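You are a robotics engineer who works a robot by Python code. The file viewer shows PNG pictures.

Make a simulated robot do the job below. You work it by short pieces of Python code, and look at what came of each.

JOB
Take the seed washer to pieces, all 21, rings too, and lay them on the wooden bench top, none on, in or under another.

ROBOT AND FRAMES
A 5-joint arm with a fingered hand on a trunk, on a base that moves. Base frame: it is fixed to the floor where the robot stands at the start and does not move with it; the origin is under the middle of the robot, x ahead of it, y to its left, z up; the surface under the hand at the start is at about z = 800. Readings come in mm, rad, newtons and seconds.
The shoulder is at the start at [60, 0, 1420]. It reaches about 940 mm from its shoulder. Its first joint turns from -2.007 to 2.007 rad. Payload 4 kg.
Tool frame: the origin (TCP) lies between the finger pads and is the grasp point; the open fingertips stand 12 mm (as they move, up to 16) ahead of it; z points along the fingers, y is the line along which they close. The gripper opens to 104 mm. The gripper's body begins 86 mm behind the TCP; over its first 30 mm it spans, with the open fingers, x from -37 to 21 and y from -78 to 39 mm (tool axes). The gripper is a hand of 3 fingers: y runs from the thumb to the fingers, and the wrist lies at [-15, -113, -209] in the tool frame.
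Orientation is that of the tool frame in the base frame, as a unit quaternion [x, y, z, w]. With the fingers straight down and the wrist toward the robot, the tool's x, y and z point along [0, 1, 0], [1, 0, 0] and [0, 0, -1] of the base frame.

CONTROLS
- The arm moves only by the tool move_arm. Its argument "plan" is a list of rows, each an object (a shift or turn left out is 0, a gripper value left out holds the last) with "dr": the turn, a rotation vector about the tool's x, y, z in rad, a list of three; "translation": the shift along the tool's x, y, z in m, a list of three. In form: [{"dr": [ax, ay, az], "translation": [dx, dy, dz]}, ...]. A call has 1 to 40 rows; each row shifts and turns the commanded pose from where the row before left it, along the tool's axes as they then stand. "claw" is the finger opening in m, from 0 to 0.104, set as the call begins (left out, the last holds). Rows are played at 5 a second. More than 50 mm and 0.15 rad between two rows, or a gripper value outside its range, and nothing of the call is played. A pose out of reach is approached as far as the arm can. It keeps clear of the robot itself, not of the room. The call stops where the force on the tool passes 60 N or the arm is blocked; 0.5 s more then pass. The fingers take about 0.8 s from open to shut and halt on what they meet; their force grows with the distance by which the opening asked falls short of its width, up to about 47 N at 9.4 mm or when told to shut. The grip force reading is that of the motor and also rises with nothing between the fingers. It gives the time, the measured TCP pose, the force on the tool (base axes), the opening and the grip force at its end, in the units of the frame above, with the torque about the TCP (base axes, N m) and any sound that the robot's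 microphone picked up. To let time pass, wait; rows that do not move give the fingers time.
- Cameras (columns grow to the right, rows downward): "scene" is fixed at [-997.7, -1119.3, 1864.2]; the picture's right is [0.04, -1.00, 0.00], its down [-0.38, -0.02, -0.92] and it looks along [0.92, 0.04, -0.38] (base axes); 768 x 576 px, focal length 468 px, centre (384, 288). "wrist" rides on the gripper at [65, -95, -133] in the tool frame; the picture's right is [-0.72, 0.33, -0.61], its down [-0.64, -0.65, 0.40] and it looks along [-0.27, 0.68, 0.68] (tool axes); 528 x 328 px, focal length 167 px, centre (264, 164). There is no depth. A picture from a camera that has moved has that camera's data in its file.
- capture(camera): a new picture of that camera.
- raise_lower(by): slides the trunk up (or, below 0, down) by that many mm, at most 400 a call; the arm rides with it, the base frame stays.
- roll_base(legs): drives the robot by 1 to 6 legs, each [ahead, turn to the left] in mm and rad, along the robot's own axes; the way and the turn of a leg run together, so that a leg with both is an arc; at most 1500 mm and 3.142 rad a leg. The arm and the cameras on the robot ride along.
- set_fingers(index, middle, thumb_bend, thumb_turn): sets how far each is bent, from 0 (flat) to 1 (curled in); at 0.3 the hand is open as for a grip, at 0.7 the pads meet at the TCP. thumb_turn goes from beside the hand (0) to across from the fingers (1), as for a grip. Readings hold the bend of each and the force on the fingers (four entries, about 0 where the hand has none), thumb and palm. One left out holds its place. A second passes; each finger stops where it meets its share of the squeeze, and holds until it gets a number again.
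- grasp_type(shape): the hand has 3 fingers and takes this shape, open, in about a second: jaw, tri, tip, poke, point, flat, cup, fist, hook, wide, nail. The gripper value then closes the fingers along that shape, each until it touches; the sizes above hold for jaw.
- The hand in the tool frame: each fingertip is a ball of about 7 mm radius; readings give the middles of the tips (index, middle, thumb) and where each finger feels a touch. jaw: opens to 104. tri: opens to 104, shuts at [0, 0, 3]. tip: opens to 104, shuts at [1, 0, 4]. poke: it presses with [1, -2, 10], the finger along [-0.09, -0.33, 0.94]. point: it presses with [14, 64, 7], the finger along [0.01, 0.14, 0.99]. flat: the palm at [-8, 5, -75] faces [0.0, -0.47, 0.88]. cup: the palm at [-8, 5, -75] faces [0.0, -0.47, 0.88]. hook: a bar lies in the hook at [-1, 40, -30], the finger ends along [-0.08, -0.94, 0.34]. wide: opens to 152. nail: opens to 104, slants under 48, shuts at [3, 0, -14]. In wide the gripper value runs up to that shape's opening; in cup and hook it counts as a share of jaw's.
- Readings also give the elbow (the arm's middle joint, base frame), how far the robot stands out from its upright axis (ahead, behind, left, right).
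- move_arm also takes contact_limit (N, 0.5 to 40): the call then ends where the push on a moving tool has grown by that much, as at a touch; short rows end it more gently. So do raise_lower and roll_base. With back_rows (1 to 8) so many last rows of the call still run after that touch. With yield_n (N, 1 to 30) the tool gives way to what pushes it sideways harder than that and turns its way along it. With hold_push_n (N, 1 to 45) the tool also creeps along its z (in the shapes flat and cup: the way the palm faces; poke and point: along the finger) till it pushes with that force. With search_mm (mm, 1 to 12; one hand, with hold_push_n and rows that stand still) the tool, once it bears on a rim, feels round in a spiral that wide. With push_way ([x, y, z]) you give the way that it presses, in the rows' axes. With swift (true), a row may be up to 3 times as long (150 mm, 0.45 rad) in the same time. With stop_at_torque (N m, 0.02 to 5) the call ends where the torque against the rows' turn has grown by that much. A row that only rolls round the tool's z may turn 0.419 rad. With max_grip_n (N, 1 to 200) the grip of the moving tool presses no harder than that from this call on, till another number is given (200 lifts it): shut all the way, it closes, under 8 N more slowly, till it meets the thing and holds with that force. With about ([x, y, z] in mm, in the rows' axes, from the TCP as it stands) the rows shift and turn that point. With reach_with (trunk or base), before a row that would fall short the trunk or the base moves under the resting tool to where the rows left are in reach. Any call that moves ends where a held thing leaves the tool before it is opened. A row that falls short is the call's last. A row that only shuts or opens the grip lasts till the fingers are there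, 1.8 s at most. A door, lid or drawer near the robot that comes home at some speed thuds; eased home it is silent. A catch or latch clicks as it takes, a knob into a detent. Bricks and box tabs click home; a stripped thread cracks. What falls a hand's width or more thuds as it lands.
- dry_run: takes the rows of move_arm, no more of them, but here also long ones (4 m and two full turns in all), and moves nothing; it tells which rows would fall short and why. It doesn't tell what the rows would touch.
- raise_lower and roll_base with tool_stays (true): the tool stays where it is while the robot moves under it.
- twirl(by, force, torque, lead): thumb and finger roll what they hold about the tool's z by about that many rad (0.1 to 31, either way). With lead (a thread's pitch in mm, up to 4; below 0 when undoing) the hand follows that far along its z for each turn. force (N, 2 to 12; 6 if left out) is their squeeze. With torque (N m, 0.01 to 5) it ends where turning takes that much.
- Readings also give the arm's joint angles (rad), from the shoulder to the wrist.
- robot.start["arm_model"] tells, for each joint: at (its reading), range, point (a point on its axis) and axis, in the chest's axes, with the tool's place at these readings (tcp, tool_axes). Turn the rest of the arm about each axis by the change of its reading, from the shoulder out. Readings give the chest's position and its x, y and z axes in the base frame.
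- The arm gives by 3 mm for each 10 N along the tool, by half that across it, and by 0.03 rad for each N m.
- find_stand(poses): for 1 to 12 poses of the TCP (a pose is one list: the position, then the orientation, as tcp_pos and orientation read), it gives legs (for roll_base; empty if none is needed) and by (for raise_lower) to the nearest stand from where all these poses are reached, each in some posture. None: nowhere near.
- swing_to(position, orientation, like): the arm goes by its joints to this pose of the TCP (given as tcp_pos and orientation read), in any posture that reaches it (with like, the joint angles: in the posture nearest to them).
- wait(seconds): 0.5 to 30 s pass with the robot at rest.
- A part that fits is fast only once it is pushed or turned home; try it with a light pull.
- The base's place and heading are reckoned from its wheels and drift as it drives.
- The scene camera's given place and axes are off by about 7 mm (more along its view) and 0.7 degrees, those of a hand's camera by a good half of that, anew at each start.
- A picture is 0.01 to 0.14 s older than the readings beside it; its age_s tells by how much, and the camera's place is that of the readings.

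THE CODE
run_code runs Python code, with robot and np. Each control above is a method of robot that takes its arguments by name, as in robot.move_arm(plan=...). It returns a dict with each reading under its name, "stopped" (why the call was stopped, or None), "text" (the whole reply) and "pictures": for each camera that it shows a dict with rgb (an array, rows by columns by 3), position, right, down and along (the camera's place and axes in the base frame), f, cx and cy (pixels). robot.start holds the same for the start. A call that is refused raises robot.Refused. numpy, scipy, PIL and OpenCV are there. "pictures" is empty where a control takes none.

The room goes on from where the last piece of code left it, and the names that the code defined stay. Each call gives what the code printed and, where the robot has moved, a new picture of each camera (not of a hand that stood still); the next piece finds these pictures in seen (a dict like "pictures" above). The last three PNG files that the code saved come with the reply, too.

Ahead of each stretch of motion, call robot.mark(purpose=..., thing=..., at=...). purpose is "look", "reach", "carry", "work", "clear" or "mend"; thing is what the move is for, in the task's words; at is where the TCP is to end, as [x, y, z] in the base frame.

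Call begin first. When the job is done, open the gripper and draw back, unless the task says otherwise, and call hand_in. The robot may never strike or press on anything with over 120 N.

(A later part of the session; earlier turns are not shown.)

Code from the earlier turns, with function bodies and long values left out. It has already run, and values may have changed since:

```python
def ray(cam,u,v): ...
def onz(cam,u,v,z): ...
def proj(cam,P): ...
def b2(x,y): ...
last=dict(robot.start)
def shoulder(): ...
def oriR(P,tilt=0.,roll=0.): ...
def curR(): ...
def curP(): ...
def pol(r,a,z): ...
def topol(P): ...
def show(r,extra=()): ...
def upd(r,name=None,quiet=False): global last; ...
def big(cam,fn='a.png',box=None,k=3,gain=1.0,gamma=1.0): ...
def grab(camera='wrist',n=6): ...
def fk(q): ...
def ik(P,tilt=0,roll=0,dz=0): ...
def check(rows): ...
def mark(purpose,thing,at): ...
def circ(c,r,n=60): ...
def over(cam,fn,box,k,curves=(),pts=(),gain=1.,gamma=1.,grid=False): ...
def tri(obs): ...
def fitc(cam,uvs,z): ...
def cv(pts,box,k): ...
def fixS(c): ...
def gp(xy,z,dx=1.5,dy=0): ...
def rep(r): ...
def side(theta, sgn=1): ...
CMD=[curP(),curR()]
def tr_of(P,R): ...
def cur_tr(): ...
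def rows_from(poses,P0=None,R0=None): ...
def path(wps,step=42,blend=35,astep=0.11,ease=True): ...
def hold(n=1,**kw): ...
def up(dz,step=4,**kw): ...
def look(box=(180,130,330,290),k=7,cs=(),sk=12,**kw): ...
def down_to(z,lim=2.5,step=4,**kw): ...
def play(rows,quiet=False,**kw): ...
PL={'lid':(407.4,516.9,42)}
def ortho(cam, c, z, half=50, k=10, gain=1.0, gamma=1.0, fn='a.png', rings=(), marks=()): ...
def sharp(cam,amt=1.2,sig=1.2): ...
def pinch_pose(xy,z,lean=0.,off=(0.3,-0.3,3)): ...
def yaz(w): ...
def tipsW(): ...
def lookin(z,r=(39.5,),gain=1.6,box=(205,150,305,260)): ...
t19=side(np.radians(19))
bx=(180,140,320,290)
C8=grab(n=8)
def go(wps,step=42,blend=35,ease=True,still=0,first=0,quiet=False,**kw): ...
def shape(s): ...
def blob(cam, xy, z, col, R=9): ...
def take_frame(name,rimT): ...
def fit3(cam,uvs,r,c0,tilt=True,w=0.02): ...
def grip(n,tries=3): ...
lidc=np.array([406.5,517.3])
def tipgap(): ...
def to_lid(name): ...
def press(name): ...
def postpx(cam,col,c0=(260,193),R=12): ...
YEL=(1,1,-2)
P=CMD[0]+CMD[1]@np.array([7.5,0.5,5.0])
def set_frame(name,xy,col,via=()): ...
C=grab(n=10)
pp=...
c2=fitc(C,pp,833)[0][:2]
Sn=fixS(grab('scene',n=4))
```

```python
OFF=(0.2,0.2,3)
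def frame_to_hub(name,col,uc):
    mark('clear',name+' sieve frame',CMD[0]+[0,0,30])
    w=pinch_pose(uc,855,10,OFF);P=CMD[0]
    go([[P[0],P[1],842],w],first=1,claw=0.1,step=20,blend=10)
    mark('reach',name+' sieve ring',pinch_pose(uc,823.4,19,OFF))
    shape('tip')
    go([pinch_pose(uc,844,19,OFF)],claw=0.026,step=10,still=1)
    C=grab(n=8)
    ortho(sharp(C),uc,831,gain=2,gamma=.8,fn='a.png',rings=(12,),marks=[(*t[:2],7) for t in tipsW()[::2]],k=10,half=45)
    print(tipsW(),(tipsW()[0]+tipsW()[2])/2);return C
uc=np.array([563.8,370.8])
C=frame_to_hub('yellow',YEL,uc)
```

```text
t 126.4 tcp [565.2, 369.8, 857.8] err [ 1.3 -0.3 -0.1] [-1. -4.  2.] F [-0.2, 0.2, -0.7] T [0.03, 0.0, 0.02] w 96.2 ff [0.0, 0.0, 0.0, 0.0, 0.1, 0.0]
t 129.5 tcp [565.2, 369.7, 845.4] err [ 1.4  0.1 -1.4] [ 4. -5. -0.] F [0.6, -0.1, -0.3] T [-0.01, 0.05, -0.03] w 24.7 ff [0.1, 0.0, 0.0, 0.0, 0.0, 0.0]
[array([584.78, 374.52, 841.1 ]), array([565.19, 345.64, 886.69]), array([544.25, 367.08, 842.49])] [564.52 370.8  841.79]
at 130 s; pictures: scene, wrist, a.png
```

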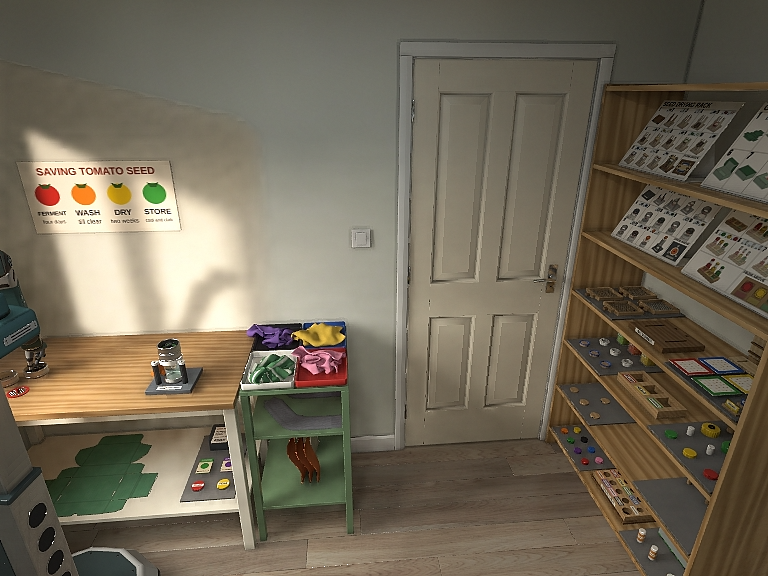

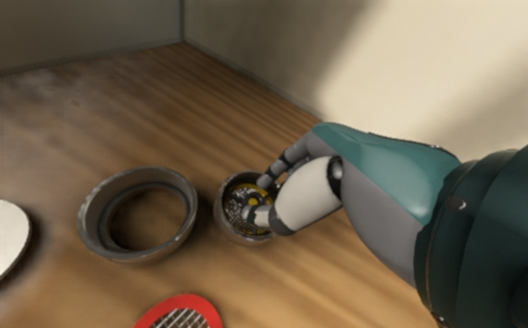

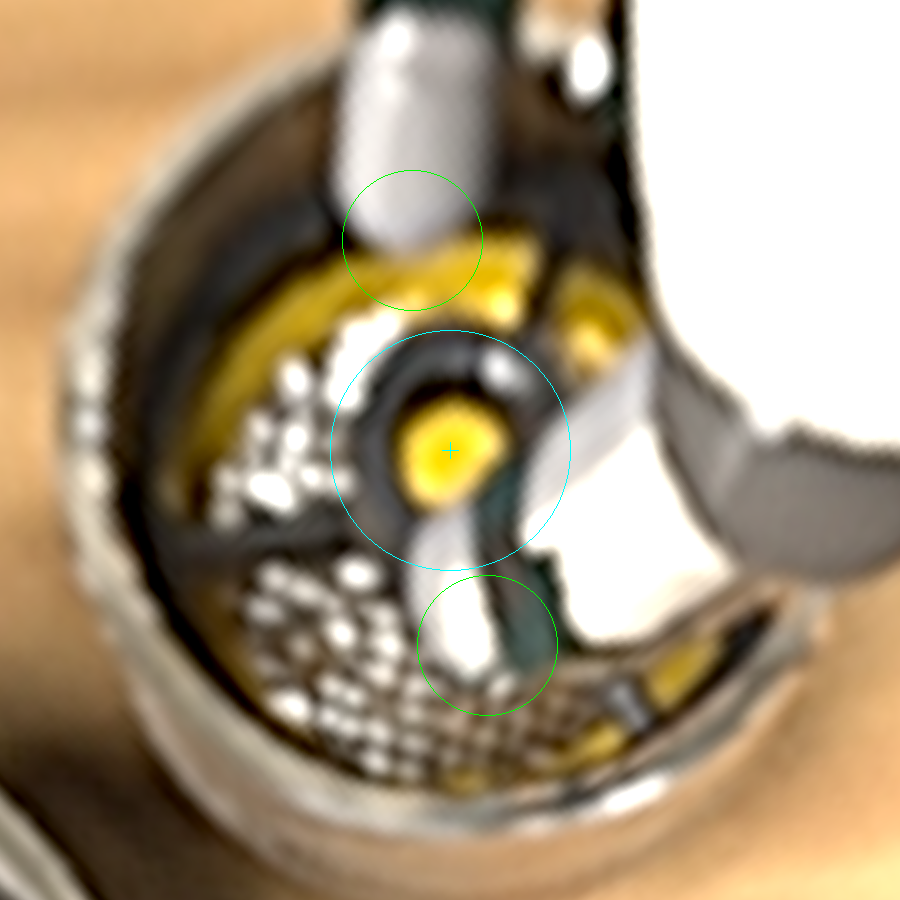

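```python
def pinch_here(n):
    hold(1,claw=0,max_grip_n=n)
    for i in range(3):
        ff=last['finger forces']
        if min(ff[0],ff[4])>0.65*n: break
        hold(2)
def lay(name,xy,zc,via=(),top=868):
    # the part hangs from the pinch; zc is the TCP height at which it will touch
    w=pinch_pose(xy,zc+6,19,OFF);mark('carry',name,pinch_pose(xy,zc-3,19,OFF))
    P=CMD[0]
    go([[P[0],P[1],top,*t19],*via,[w[0],w[1],top-4,*t19],w],step=28,blend=18)
    assert not last['stopped']
    down_to(zc-7,lim=2,step=3)
    assert last['stopped'] and last['finger forces'][4]>2
    PL[name]=(*(curP()+curR()@np.array(OFF))[:2],36)
    mark('clear',name,CMD[0]+[0,0,35])
    hold(1,claw=0.027)
def ring_out(name,uc,spot,via=()):
    go([pinch_pose(uc,823.4,19,OFF)],step=4.5,ease=False,contact_limit=2.5)
    assert curP()[2]<829
    pinch_here(6)
    assert 15<last['gripper_width']<23
    hub=(curP()+curR()@np.array([0,0.3,3]))[:2]
    mark('work',name+' sieve ring',CMD[0]+[0,0,14])
    up(14,step=4,contact_limit=4)
    C=grab(n=4);over(sharp(C),'b.png',bx,5,[circ([*uc,833],40)],gain=1.5,gamma=.8)
    return hub
def over_post(name,uc,via=()):
    P=CMD[0];w=pinch_pose(uc,842,19,OFF)
    mark('reach',name+' sieve mesh',pinch_pose(uc,822.5,19,OFF))
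    go([[P[0],P[1],862,*t19],*via,[w[0],w[1],862,*t19],w],step=32,blend=20,claw=0.021)
    C=grab(n=8)
    ortho(sharp(C),uc,829.5,half=40,gain=2,gamma=.8,fn='a.png',rings=(5.5,),marks=[(*t[:2],7) for t in tipsW()[::2]],k=10)
    print('tips centre',(tipsW()[0]+tipsW()[2])/2,'uc',uc);return C
uc=uc+[0.2,-1.0]
hub=ring_out('yellow',uc,None);print(hub)
```

```text
t 131.0 tcp [564.7, 369.7, 826.1] err [ 0.7  1.1 -0.1] [ 4. -5.  1.] F [0.0, -0.2, 0.4] T [0.0, 0.01, -0.03] w 25.2 ff [0.1, 0.0, 0.0, 0.0, 0.1, 0.0]
t 131.7 tcp [564.6, 369.9, 826.5] err [0.6 1.3 0.3] [ 4. -5.  1.] F [1.0, 0.1, 1.1] T [-0.01, 0.03, -0.01] w 16.2 ff [3.2, 0.0, 0.0, 0.0, 3.8, 0.0]
  !! mean force: [0.23, -0.12, 0.86]
  !! touch: [[0.0, 12.1, 3.8], -, [-3.1, -15.7, 7.1]]
t 132.6 tcp [564.6, 369.8, 826.4] err [0.6 1.2 0.2] [ 4. -5.  1.] F [0.5, 0.9, 1.7] T [0.0, 0.03, -0.01] w 14.0 ff [5.7, 0.0, 0.1, 0.0, 6.5, 0.1]
  !! mean force: [0.72, -0.1, 1.48]
  !! touch: [[-0.3, 11.5, 4.7], -, [-1.3, -13.4, 4.8]]
Traceback (most recent call last):
  File "code55", line 37, in <module>
    hub=ring_out('yellow',uc,None);print(hub)
  File "code55", line 23, in ring_out
    assert 15<last['gripper_width']<23
           ^^^^^^^^^^^^^^^^^^^^^^^^^^^
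AssertionError
at 133 s; pictures: scene, wrist
```

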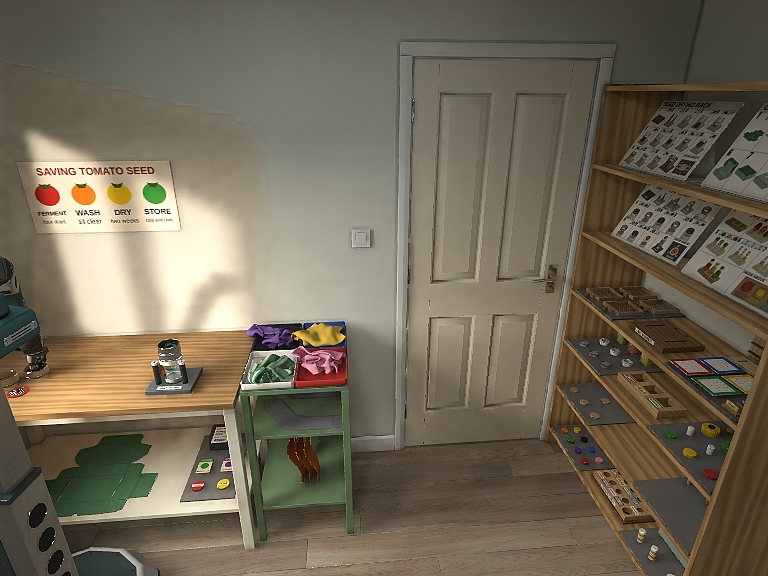

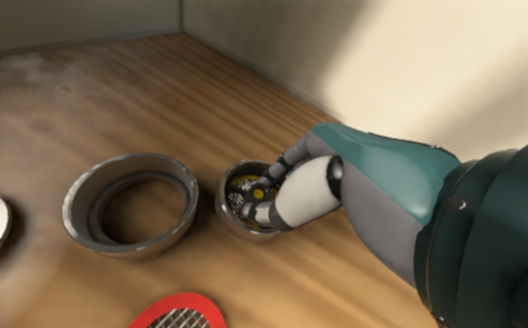

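```python
print(last['fingertips'])
hub=(curP()+curR()@np.array([0,0.0,3]))[:2]
mark('work','yellow sieve ring',CMD[0]+[0,0,14])
up(14,step=4,contact_limit=4);print(last['fingertips'])
C=grab(n=4);over(sharp(C),'b.png',bx,6,[circ([*uc,833],40)],gain=1.5,gamma=.8)
```

```text
[[-0.3, 15.3, 5.0], [-8.3, -2.7, -55.6], [0.6, -17.3, 3.1]]
t 133.9 tcp [564.2, 367.9, 841.1] err [ 0.2 -0.7  0.9] [ 4. -5.  1.] F [0.0, 0.5, 0.2] T [-0.02, 0.03, -0.01] w 15.7 ff [3.8, 0.0, 0.1, 0.0, 3.8, 0.0]
  !! touch: [[0.1, 9.8, 4.0], -, [-0.2, -12.2, 3.0]]
[[-0.1, 14.8, 4.3], [-9.4, -2.6, -53.8], [0.3, -18.1, 3.4]]
at 134 s; pictures: scene, wrist, b.png
```

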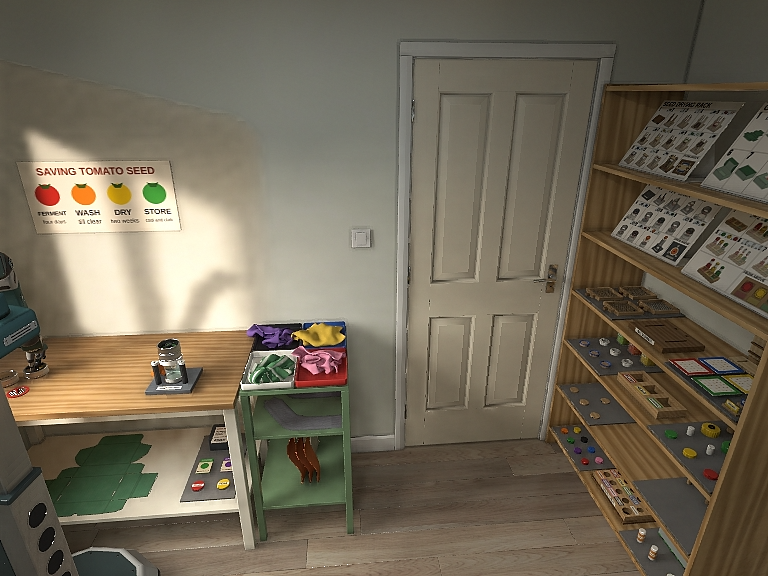

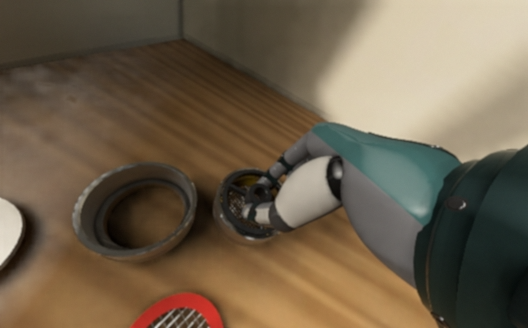

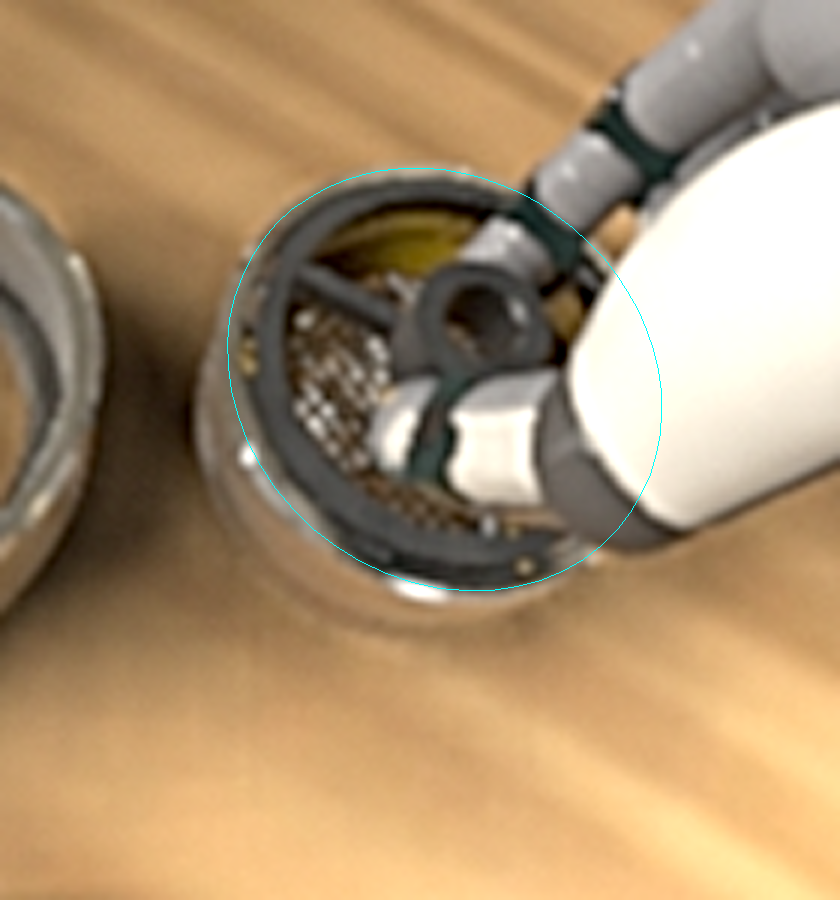

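```python
lay('yellow sieve ring',pol(520,31.5,0)[:2],812)
uc=hub+[-0.7,-0.3]
C=over_post('yellow',uc)
```

```text
t 136.1 tcp [503.0, 270.9, 820.9] err [-0.3  0.3  0.1] [-2.  3.  1.] F [0.3, -0.4, -0.7] T [0.0, 0.0, 0.01] w 14.9 ff [3.7, 0.1, 0.0, 0.0, 3.7, 0.0]
  !! touch: [[0.9, 10.8, 4.8], -, [-0.2, -12.3, 3.2]]
t 137.4 tcp [504.2, 270.4, 813.0] err [ 1.1 -0.4  0. ] [-1.  0. -2.] F [0.8, -0.2, 0.9] T [-0.01, -0.01, -0.01] w 15.0 ff [4.1, 0.1, 0.0, 0.1, 4.3, 0.1]
  !! touch: [[-0.4, 11.0, 5.1], -, [0.2, -12.7, 4.1]]
  !! stopped in row 4: the force on the tool changed by as much as was asked; the commanded pose now lies on the row's line, as far along as the tool got
t 138.7 tcp [504.2, 270.4, 812.7] err [ 1.1 -0.4 -0.3] [-1.  0. -2.] F [0.8, -0.8, 0.3] T [0.01, 0.0, -0.02] w 32.0 ff [0.0, 0.0, 0.0, 0.0, 0.0, 0.0]
  !! mean force: [0.08, -0.35, 0.7]
t 140.8 tcp [564.5, 368.2, 845.2] err [ 0.8 -1.1  0.4] [-1.  0. -5.] F [0.4, 0.3, 0.4] T [-0.03, 0.03, 0.03] w 22.9 ff [0.0, 0.0, 0.0, 0.0, 0.0, 0.0]
tips centre [563.39 369.66 842.16] uc [563.74 370.47]
at 141 s; pictures: scene, wrist, a.png
```

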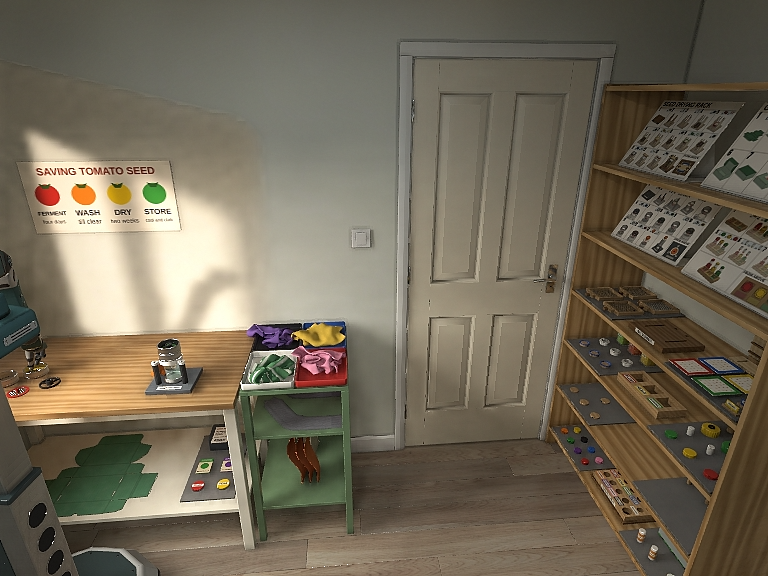

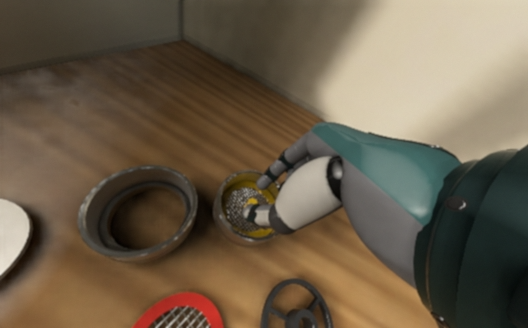

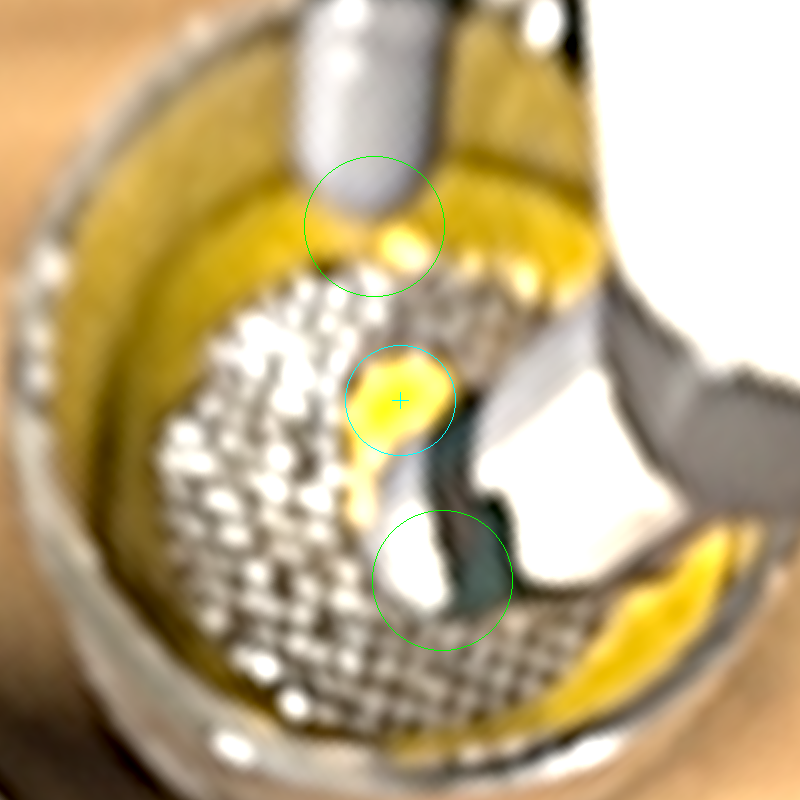

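```python
def mesh_out(name,uc):
    go([pinch_pose(uc,822.5,19,OFF)],step=4.5,ease=False,contact_limit=2.5)
    assert curP()[2]<829
    pinch_here(5)
    mark('work',name+' sieve mesh',CMD[0]+[0,0,14])
    up(14,step=4,contact_limit=4);print(last['fingertips'])
    C=grab(n=4);over(sharp(C),'b.png',bx,6,[circ([*uc,833],40)],gain=1.5,gamma=.8)
mesh_out('yellow',uc+[-0.3,0.2])
```

```text
t 142.3 tcp [564.8, 369.4, 825.8] err [ 1.4 -0.1  0.5] [-1.  0. -5.] F [-0.7, 0.1, -0.2] T [0.0, 0.01, 0.01] w 22.5 ff [0.8, 0.0, 0.0, 0.0, 0.1, 0.0]
  !! touch: [[-4.6, 20.0, 10.9], -, -]
t 143.4 tcp [564.7, 369.7, 826.0] err [1.3 0.2 0.7] [-1. -0. -4.] F [0.0, 0.7, 1.3] T [-0.03, 0.07, 0.02] w 5.5 ff [4.5, 0.1, 0.1, 0.1, 6.7, 0.0]
  !! mean force: [0.14, 0.01, 1.0]
  !! touch: [[-0.3, 4.4, 4.3], -, [-2.4, -9.7, 6.1]]
t 144.7 tcp [563.2, 369.8, 838.7] err [-0.2  0.3 -0.6] [ 2.  3. -2.] F [-0.1, -0.2, -1.3] T [0.0, 0.01, 0.0] w 4.6 ff [5.0, 0.0, 0.0, 0.1, 5.1, 0.1]
  !! touch: [[-0.8, 4.9, 3.8], -, [-1.3, -8.1, 2.5]]
[[1.4, 8.6, 5.7], [-7.6, -1.9, -56.6], [-0.1, -13.4, 3.1]]
at 145 s; pictures: scene, wrist, b.png
```

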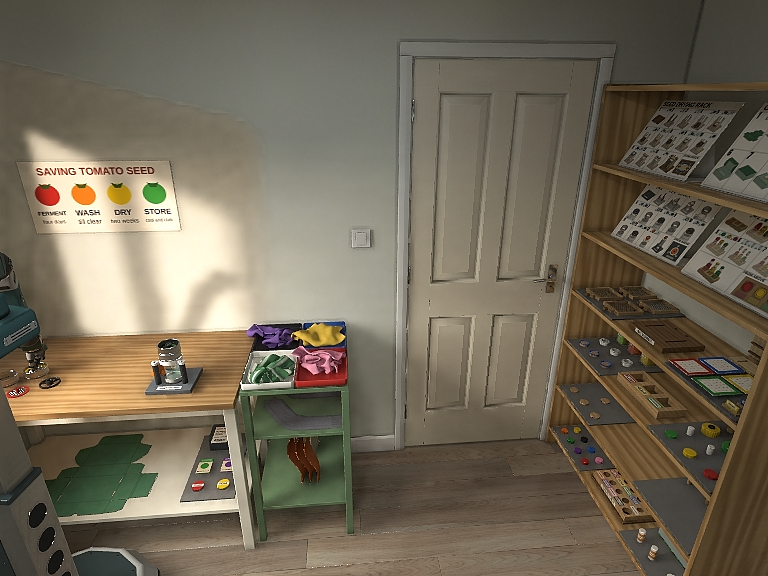

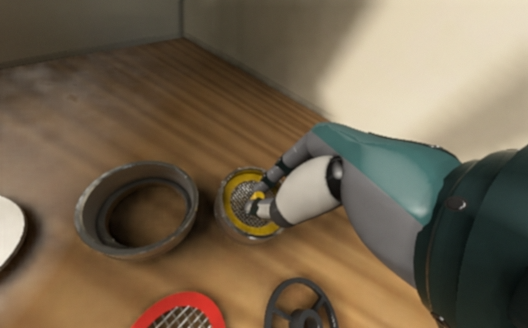

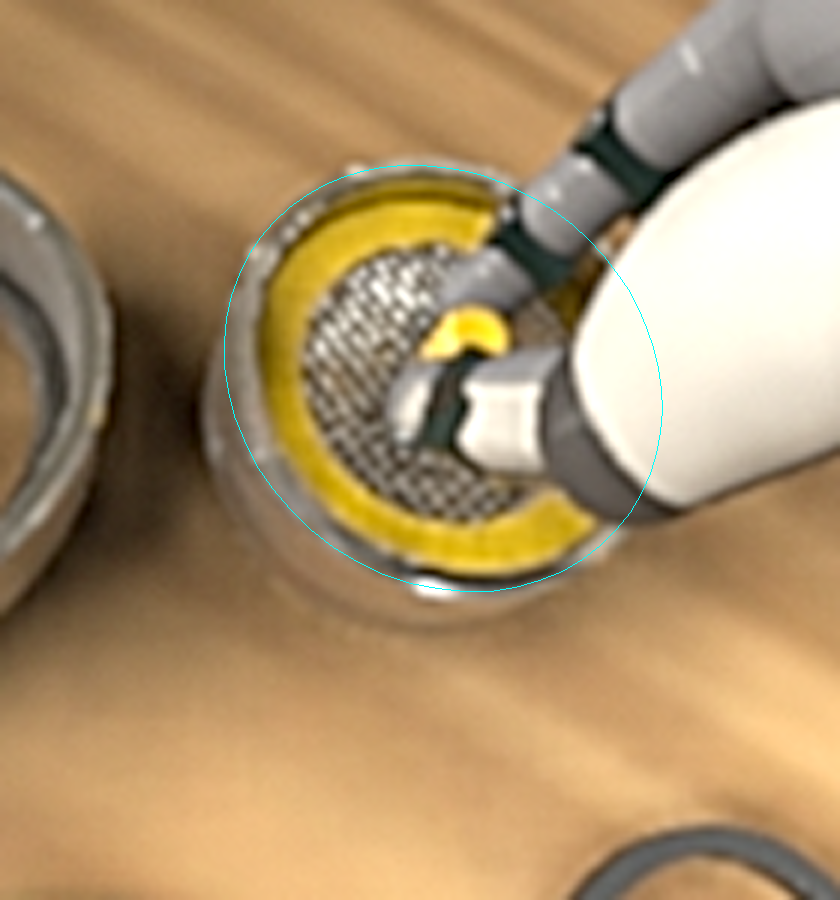

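```python
lay('yellow sieve mesh',pol(625,25.3,0)[:2],817.5,top=872)
ax=np.array([534.5,-219.9])
def over_tower_hub(name,rimT,via):
    P=CMD[0];w=pinch_pose(ax,rimT+11,19,OFF)
    mark('reach',name+' sieve ring',pinch_pose(ax,rimT-9,19,OFF))
    go([[P[0],P[1],865,*t19],*[[*v,*t19] for v in via],[w[0],w[1],rimT+42,*t19],w],blend=40,claw=0.026)
    C=grab(n=8)
    ortho(sharp(C),ax,rimT-2.5,gain=2,gamma=.8,fn='a.png',rings=(12,),marks=[(*t[:2],7) for t in tipsW()[::2]],k=10,half=45)
    print('tips centre',(tipsW()[0]+tipsW()[2])/2);return C
C=over_tower_hub('green',980,[pol(560,-3,1005)])
for P in (pol(720,56,812),pol(720,56,880),pol(740,30,812),[534,-220,1040],pol(400,0,900)):
    print(ik(P,dz=-110),ik(P,*t19,dz=-110))
print([onz(C8,u,v,800) for u,v in [(93,60),(83,200),(72,327),(310,125)]])
```

```text
t 146.9 tcp [624.9, 266.9, 826.6] err [0.2 1.  0.3] [ 2. -4. -2.] F [0.4, -0.4, -0.3] T [0.01, -0.01, 0.01] w 4.6 ff [4.9, 0.1, 0.0, 0.1, 5.2, 0.0]
  !! touch: [[-0.6, 5.1, 3.5], -, [-1.5, -7.3, 3.2]]
t 148.5 tcp [625.2, 266.2, 817.2] err [ 0.4 -0.2  0. ] [ 1. -0. -2.] F [0.8, -0.4, 1.3] T [-0.03, 0.01, 0.02] w 4.7 ff [5.1, 0.0, 0.1, 0.0, 6.3, 0.1]
  !! touch: [[-0.1, 5.2, 4.0], -, [-2.2, -9.2, 5.5]]
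  !! stopped in row 6: the force on the tool changed by as much as was asked; the commanded pose now lies on the row's line, as far along as the tool got
t 149.8 tcp [625.2, 266.1, 817.1] err [ 0.4 -0.3 -0.1] [ 1. -3. -2.] F [0.2, 0.6, -0.1] T [0.01, 0.02, 0.01] w 30.4 ff [0.1, 0.0, 0.1, 0.0, 0.5, 0.0]
  !! mean force: [0.06, 0.03, 0.51]
  !! touch: [-, -, [-5.2, -26.8, 11.8]]
t 153.6 tcp [534.9, -221.7, 992.9] err [ 1.4 -1.2 -0.9] [ 4. -1. -1.] F [-0.1, 0.7, 0.6] T [-0.02, 0.04, 0.0] w 25.6 ff [0.0, 0.0, 0.0, 0.0, 0.2, 0.0]
tips centre [ 536.36 -220.98  989.54]
([-0.96, 1.62, 0.77, 0.11, 0.0], np.float64(0.0)) ([-0.93, 1.59, 0.9, -0.07, 0.52], np.float64(0.0))
([-0.96, 1.41, 1.0, 0.09, 0.0], np.float64(0.0)) ([-0.93, 1.39, 1.11, -0.07, 0.52], np.float64(0.0))
([-0.5, 1.74, 0.52, 0.24, 0.0], np.float64(0.0)) ([-0.48, 1.67, 0.73, 0.03, 0.52], np.float64(0.0))
([0.46, 0.64, 2.09, -0.24, 0.0], np.float64(0.0)) ([0.49, 0.65, 2.16, -0.39, 0.52], np.float64(0.0))
([0.04, 0.99, 2.31, -0.8, 0.0], np.float64(0.0)) ([0.08, 1.05, 2.34, -0.96, 0.52], np.float64(0.0))
[array([250.87, 658.64, 800.  ]), array([271.69, 521.08, 800.  ]), array([282.07, 447.43, 800.  ]), array([621.21, 712.54, 800.  ])]
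at 154 s; pictures: scene, wrist, a.png
```

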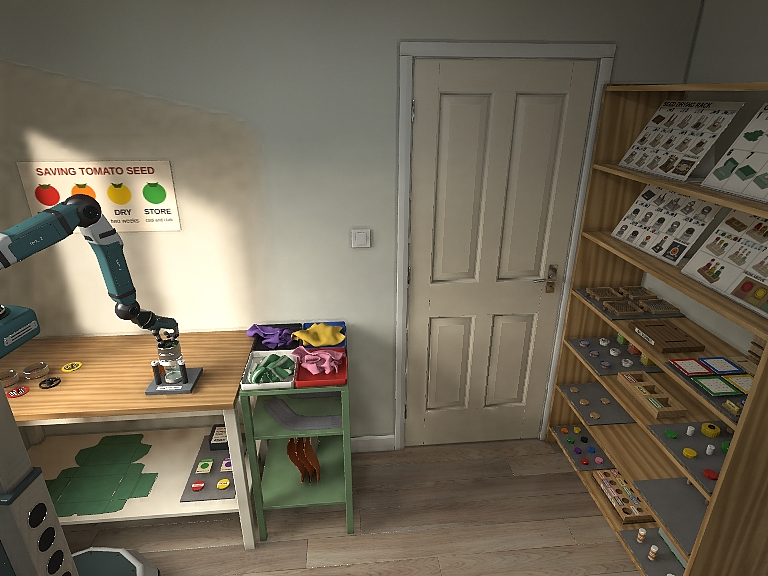

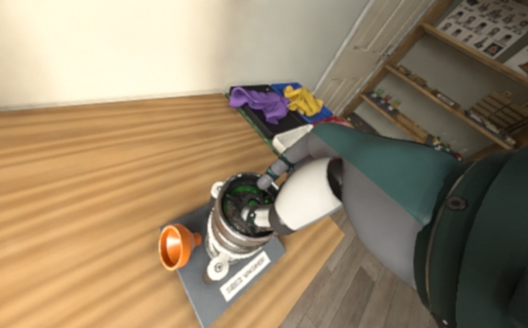

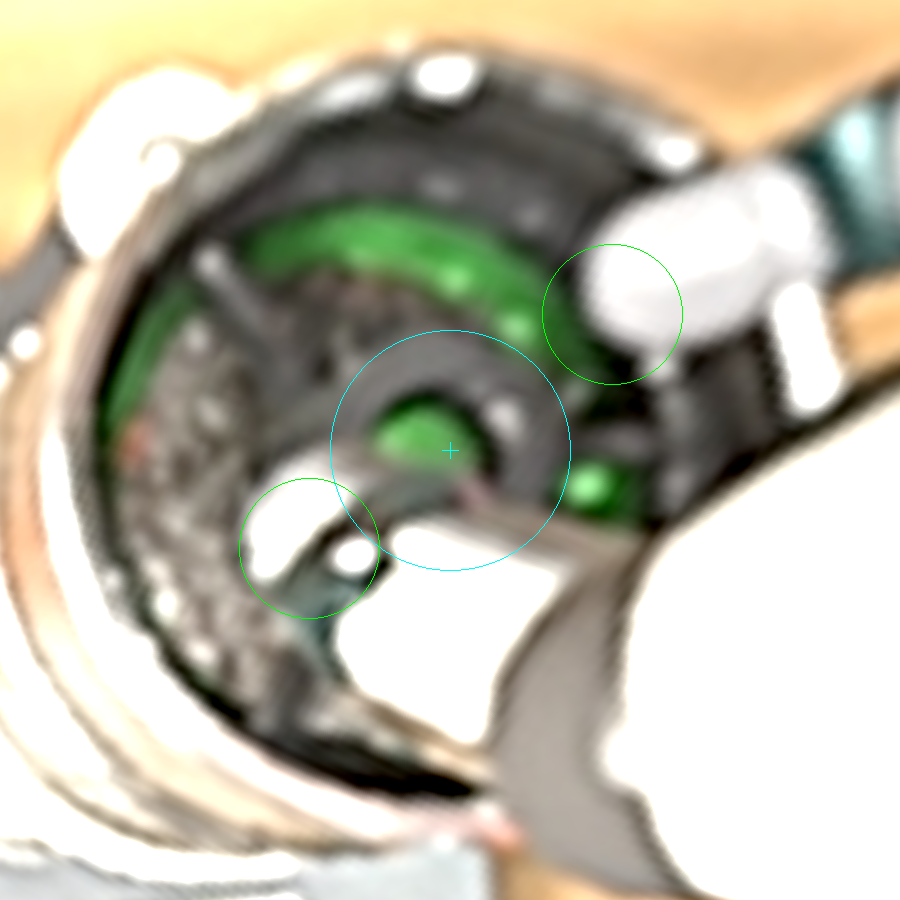

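```python
GRN=(-1,2,-1)
def unit_up(name,xy,rimT):
    go([pinch_pose(xy,rimT+3,19,OFF),pinch_pose(xy,rimT-8.7,19,OFF)],step=4.5,ease=False,contact_limit=2.5,blend=3)
    assert curP()[2]<rimT-3
    pinch_here(7)
    mark('work',name+' sieve frame with mesh and ring',CMD[0]+[0,0,13])
    up(13,step=4,contact_limit=4);print(last['fingertips'])
    C=grab(n=4);over(sharp(C),'a.png',bx,6,gain=1.4,gamma=.8);return C
C=unit_up('green',ax+[-1.5,1.4],980);print(postpx(C,GRN,(259,193),7))
```

```text
t 155.0 tcp [531.8, -219.1, 974.7] err [-0.2 -0.   0.6] [ 4. -1. -2.] F [-0.1, -0.2, -0.2] T [-0.03, 0.01, -0.01] w 25.8 ff [0.2, 0.0, 0.0, 0.0, 0.0, 0.1]
t 156.1 tcp [531.7, -219.0, 974.6] err [-0.3  0.1  0.5] [ 4. -1. -2.] F [0.0, -0.2, 0.0] T [0.02, 0.0, -0.05] w 19.7 ff [6.8, 0.1, 0.1, 0.0, 6.5, 0.0]
  !! mean force: [-0.1, -0.08, 0.22]
  !! touch: [[1.0, 11.1, 3.0], -, [-0.5, -11.5, 1.7]]
t 157.2 tcp [532.0, -219.4, 986.4] err [ 0.  -0.3 -0.7] [ 4. -1. -2.] F [0.6, -0.3, -0.6] T [0.0, -0.02, -0.02] w 18.1 ff [6.8, 0.1, 0.0, 0.0, 6.9, 0.0]
  !! touch: [[-0.4, 10.7, 3.6], -, [-0.1, -11.0, 3.4]]
[[-0.3, 15.7, 5.1], [-7.9, -2.8, -57.4], [-0.6, -16.9, 2.7]]
(array([257. , 195.8]), 43)
at 157 s; pictures: scene, wrist, a.png
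```

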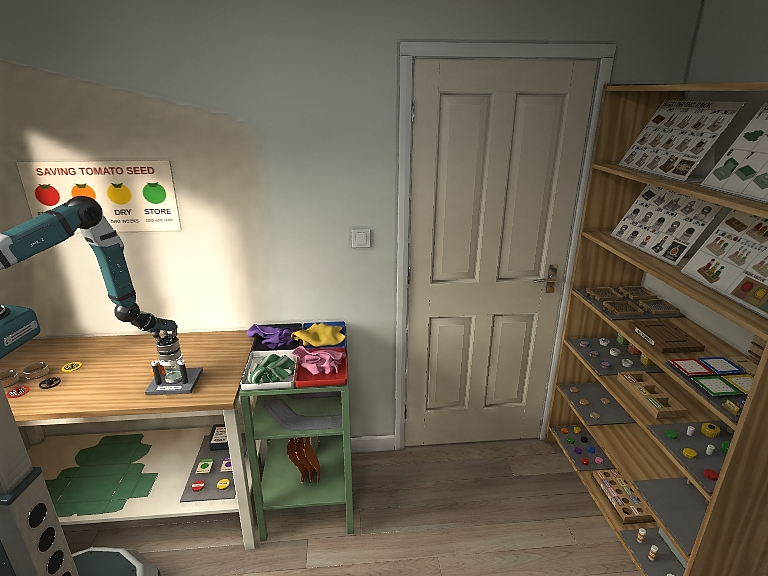

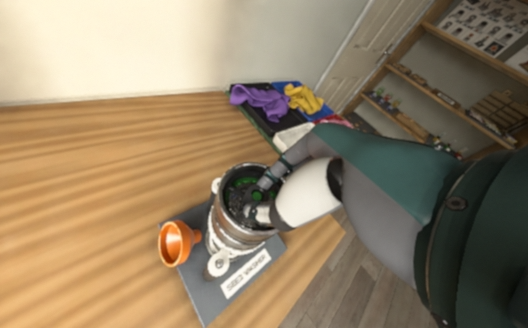

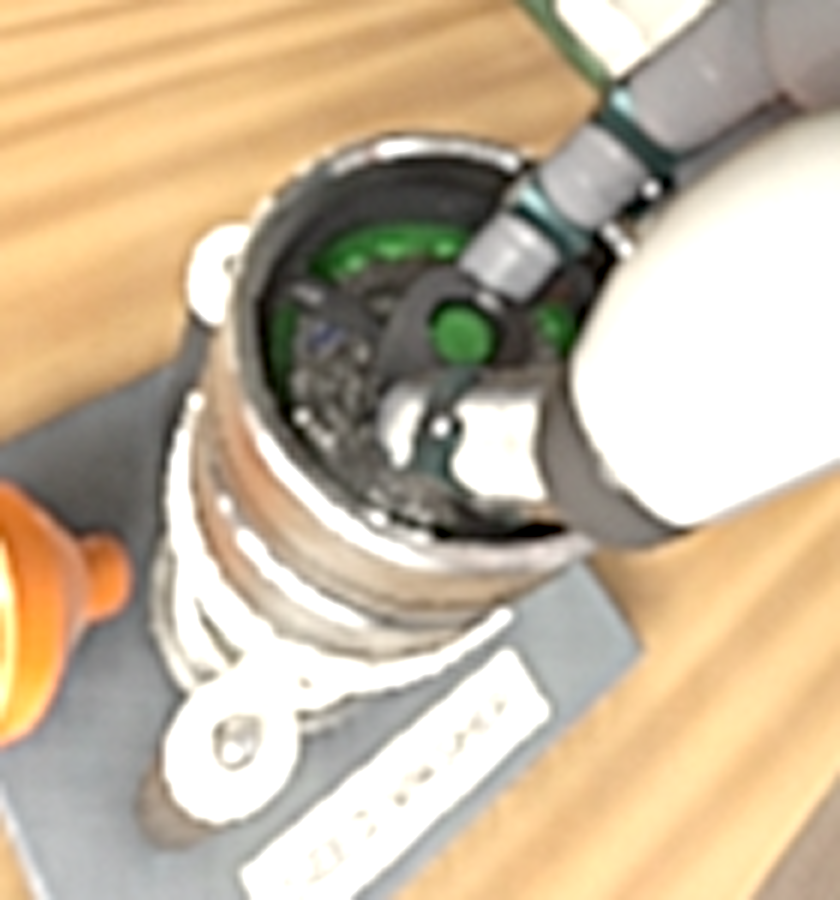

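```python
mark('mend','green sieve frame with mesh and ring',CMD[0]+[0,0,-16])
down_to(970,lim=2.5,step=4.5)
P=CMD[0]
go([[P[0],P[1],970.0,*t19]],first=1,claw=0.025,step=2,ease=False,contact_limit=2)
pinch_here(7)
mark('work','green sieve frame with mesh and ring',CMD[0]+[0,0,13])
up(13,step=4,contact_limit=4);print(last['fingertips'])
C=grab(n=4);over(sharp(C),'a.png',bx,6,gain=1.4,gamma=.8);print(postpx(C,GRN,(259,193),7))
```

```text
t 158.7 tcp [533.2, -218.6, 975.4] err [1.2 0.5 0. ] [ 4. -1. -2.] F [1.0, -0.1, -0.8] T [-0.01, 0.0, -0.01] w 18.1 ff [6.9, 0.1, 0.0, 0.0, 6.9, 0.0]
  !! touch: [[0.8, 12.5, 4.3], -, [0.3, -10.9, 2.9]]
  !! stopped in row 4: the force on the tool changed by as much as was asked; the commanded pose now lies on the row's line, as far along as the tool got
t 160.5 tcp [533.4, -220.4, 970.9] err [ 1.4 -1.3  0.9] [ 4. -1. -2.] F [0.0, -0.4, -0.4] T [0.03, 0.02, 0.01] w 24.5 ff [0.0, 0.0, 0.0, 0.0, 0.0, 0.1]
t 161.6 tcp [533.3, -220.5, 970.5] err [ 1.3 -1.4  0.5] [ 4. -1. -2.] F [0.4, 0.4, 0.3] T [0.01, 0.0, -0.04] w 18.3 ff [6.1, 0.0, 0.0, 0.1, 6.0, 0.1]
  !! mean force: [0.36, -0.14, -0.02]
  !! touch: [[0.9, 11.6, 4.0], -, [0.4, -12.3, 2.2]]
t 162.9 tcp [532.0, -220.2, 982.8] err [ 0.  -1.1 -0.2] [ 4. -1. -2.] F [0.3, -0.6, -1.2] T [0.0, 0.0, 0.02] w 18.3 ff [6.1, 0.1, 0.0, 0.0, 5.9, 0.1]
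  !! touch: [[1.2, 10.8, 3.6], -, [-0.7, -12.3, 3.1]]
[[1.4, 15.0, 3.9], [-8.3, -2.2, -59.0], [0.1, -17.2, 2.9]]
(array([257.8, 195.2]), 51)
at 163 s; pictures: scene, wrist, a.png
```

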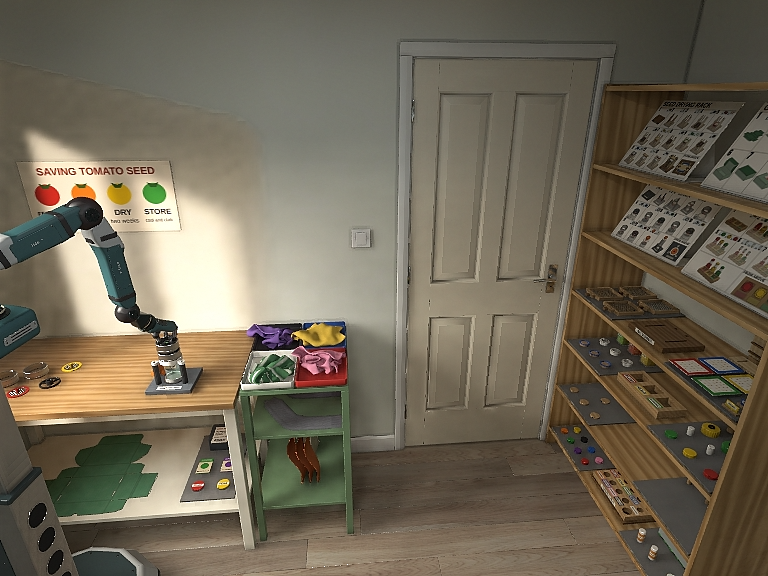

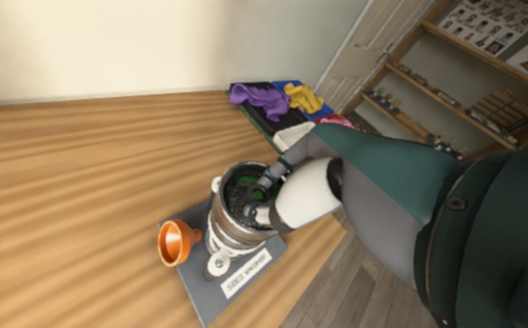

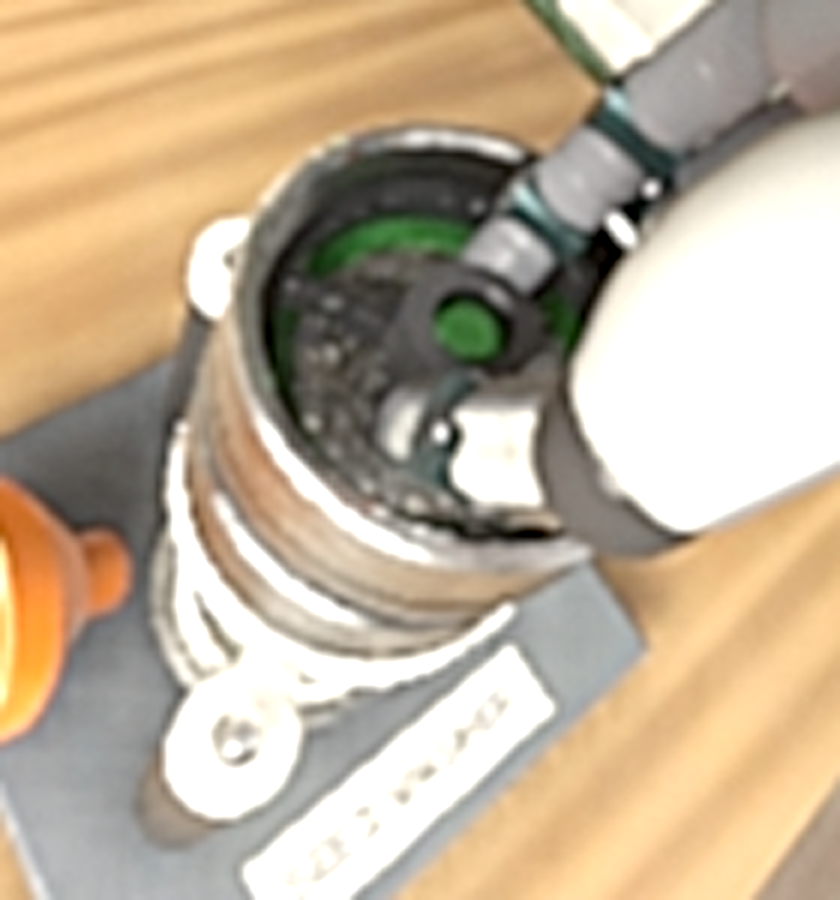

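```python
def trunk(by):
    r=upd(robot.raise_lower(by=by),quiet=True);rep(r)
    CMD[0]=CMD[0]+[0,0,by];print('trunk',r['tcp_pos'],curP()-CMD[0],r['finger forces'],r['chest position'])
w=pinch_pose(lidc,978,19,OFF)
mark('carry','green sieve frame with mesh and ring',pinch_pose(lidc,839,19,OFF))
P=CMD[0]
go([[P[0],P[1],1008,*t19],[*pol(545,-8,1006),*t19],[*pol(595,28,990),*t19],w],step=32,blend=50)
assert not last['stopped']
trunk(-115)
C=grab(n=8);over(sharp(C),'a.png',bx,7,[circ([*lidc,808],42)],gain=1.5,gamma=.8);print(postpx(C,GRN,(259,193),7))
```

```text
t 169.1 tcp [406.5, 515.8, 981.0] err [-0.4 -0.4  0.2] [-0.  3.  0.] F [-0.4, -0.1, -0.7] T [0.0, -0.05, 0.0] w 18.0 ff [6.1, 0.0, 0.1, 0.0, 6.0, 0.1]
  !! touch: [[1.1, 11.0, 4.3], -, [1.3, -10.7, 2.8]]
  !! touch: [[0.4, 11.0, 4.4], -, [0.7, -12.0, 3.4]]
trunk [406.9, 516.6, 866.3] [0.2  0.61 0.41] [6.1, 0.1, 0.0, 0.1, 6.0, 0.1] [-0.4, 0.2, 1305.1]
(array([257.6, 194.4]), 51)
at 171 s; pictures: scene, wrist, a.png
```

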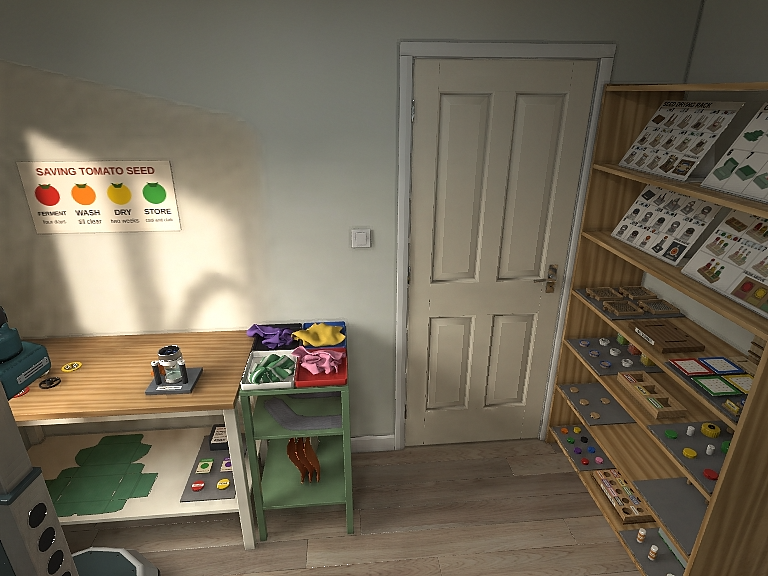

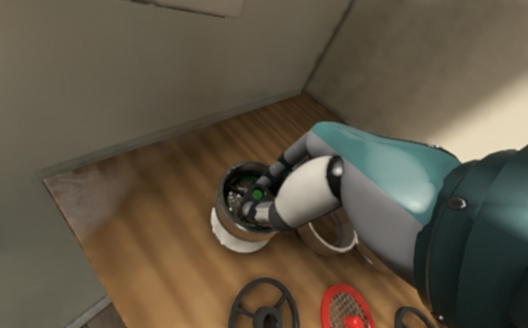

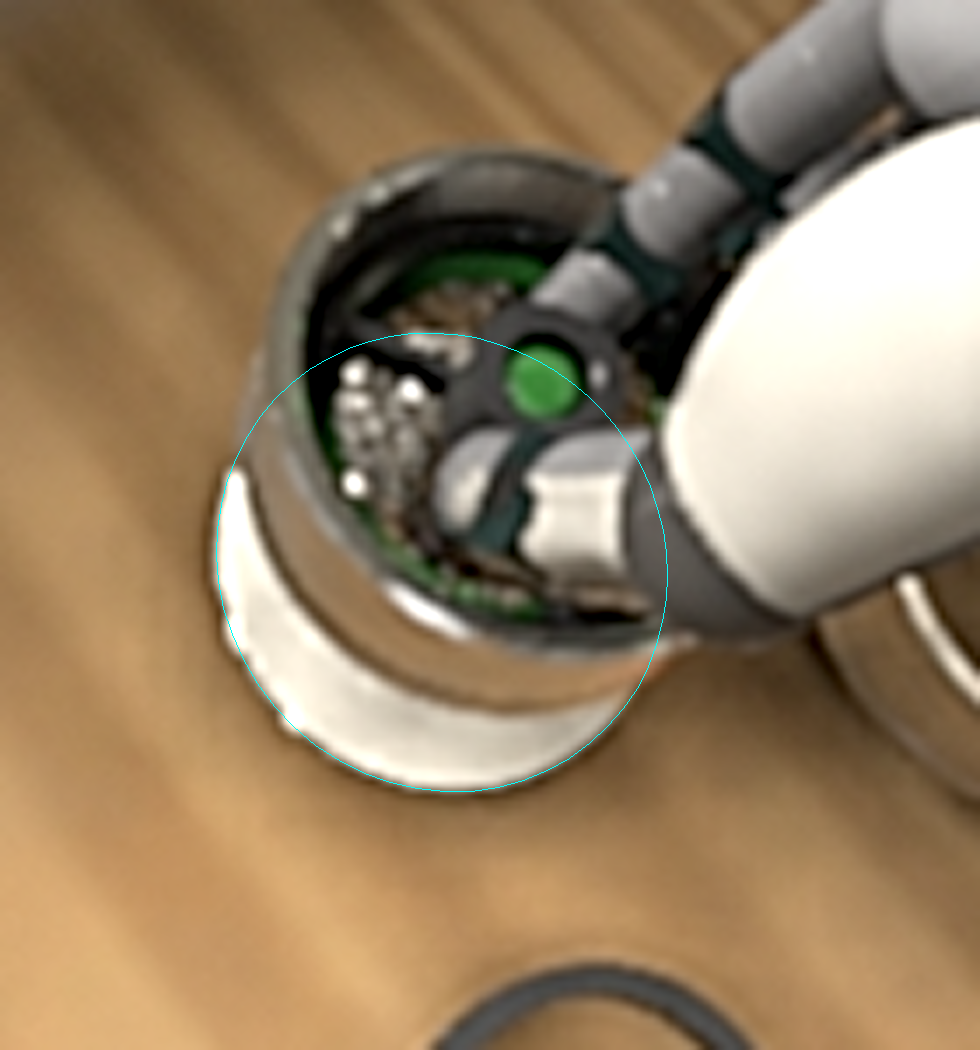

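```python
def on_neck_and_press(name,col):
    P=CMD[0]
    go([[P[0],P[1],850,*t19]],step=14)
    down_to(834,lim=2.5,step=3.5)
    assert last['stopped'] and curP()[2]>838
    uc=(curP()+curR()@np.array([0.8,-0.2,3]))[:2]
    g=gp(uc,838.5,dx=2.6)
    mark('reach',name+' sieve frame',g)
    hold(1,claw=0.027)
    P=CMD[0]
    go([[P[0],P[1],858,*t19],gp(uc,871,dx=2.6)],step=16,blend=8)
    shape('jaw')
    go([g],step=16,claw=0.096)
    grip(12)
    C=grab(n=4);print(postpx(C,col,(265,195),8))
    mark('work','ring out of the '+name+' sieve frame',g+[0,0,-6])
    P=CMD[0]
    r=go([[P[0],P[1],824]],step=3,ease=False,contact_limit=12)
    C=grab(n=4);print(postpx(C,col,(268,194),8),'pop' in r['text'],tipgap())
    over(sharp(C),'a.png',bx,6,gain=1.5,gamma=.8)
on_neck_and_press('green',GRN)
```

```text
t 172.3 tcp [407.1, 516.7, 848.1] err [ 0.4  0.7 -1.9] [-2. -1.  1.] F [0.0, -0.3, -0.6] T [0.01, 0.01, -0.02] w 18.0 ff [6.0, 0.1, 0.0, 0.0, 6.0, 0.0]
  !! touch: [[0.8, 11.6, 4.5], -, [0.5, -10.3, 2.8]]
t 173.5 tcp [406.5, 515.9, 844.0] err [-0.2 -0.1  0. ] [ 4.  1. -1.] F [-0.5, 0.3, -0.8] T [0.01, 0.0, -0.06] w 18.0 ff [6.3, 0.0, 0.1, 0.1, 6.2, 0.0]
  !! touch: [[1.1, 10.3, 4.0], -, [1.2, -10.9, 3.5]]
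  !! stopped in row 4: the force on the tool changed by as much as was asked; the commanded pose now lies on the row's line, as far along as the tool got
t 175.0 tcp [406.6, 516.1, 844.0] err [-0.1  0.1  0. ] [ 4.  1. -1.] F [-1.1, 0.4, -0.3] T [0.0, 0.01, 0.01] w 24.4 ff [0.1, 0.1, 0.0, 0.1, 0.0, 0.0]
  !! mean force: [-0.31, -0.23, -0.19]
t 177.9 tcp [403.0, 518.9, 871.5] err [-0.3  0.1  0.5] [ 1.  2. -4.] F [0.6, 0.1, 0.1] T [-0.02, 0.02, 0.02] w 24.5 ff [0.0, 0.1, 0.1, 0.0, 0.0, 0.0]
t 179.9 tcp [402.0, 519.5, 839.9] err [-1.3  0.7  1.4] [ 1.  2. -4.] F [0.0, -0.8, -0.1] T [0.01, -0.03, 0.01] w 92.5 ff [0.0, 0.0, 0.1, 0.1, 0.0, 0.0]
t 181.2 tcp [401.7, 519.2, 840.0] err [-1.6  0.4  1.5] [ 1.  2. -4.] F [-0.6, -0.6, 1.0] T [0.0, 0.03, 0.01] w 74.8 ff [8.1, 2.8, 0.0, 0.0, 11.5, 0.1]
  !! mean force: [-0.09, 0.04, 0.07]
  !! touch: [[5.9, 41.5, 4.1], [-9.1, 40.6, 3.6], [0.1, -38.6, 3.5]]
  tips [[6.2, 46.1, 4.3], [-11.0, 46.8, 4.0], [-0.2, -43.8, 2.8]]
(array([265.3, 194.4]), 47)
t 182.7 tcp [404.6, 520.5, 829.5] err [1.3 1.7 5.5] [ 4.  1. -6.] F [-1.3, -2.5, 9.7] T [0.02, 0.04, 0.03] w 73.9 ff [8.8, 3.3, 0.0, 0.0, 13.7, 0.1]
  !! touch: [[6.5, 40.3, 4.7], [-10.3, 40.6, 3.3], [-0.3, -40.0, 3.3]]
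  !! heard: pop
(array([271. , 191.4]), 45) True 91.9
at 183 s; pictures: scene, wrist, a.png
```

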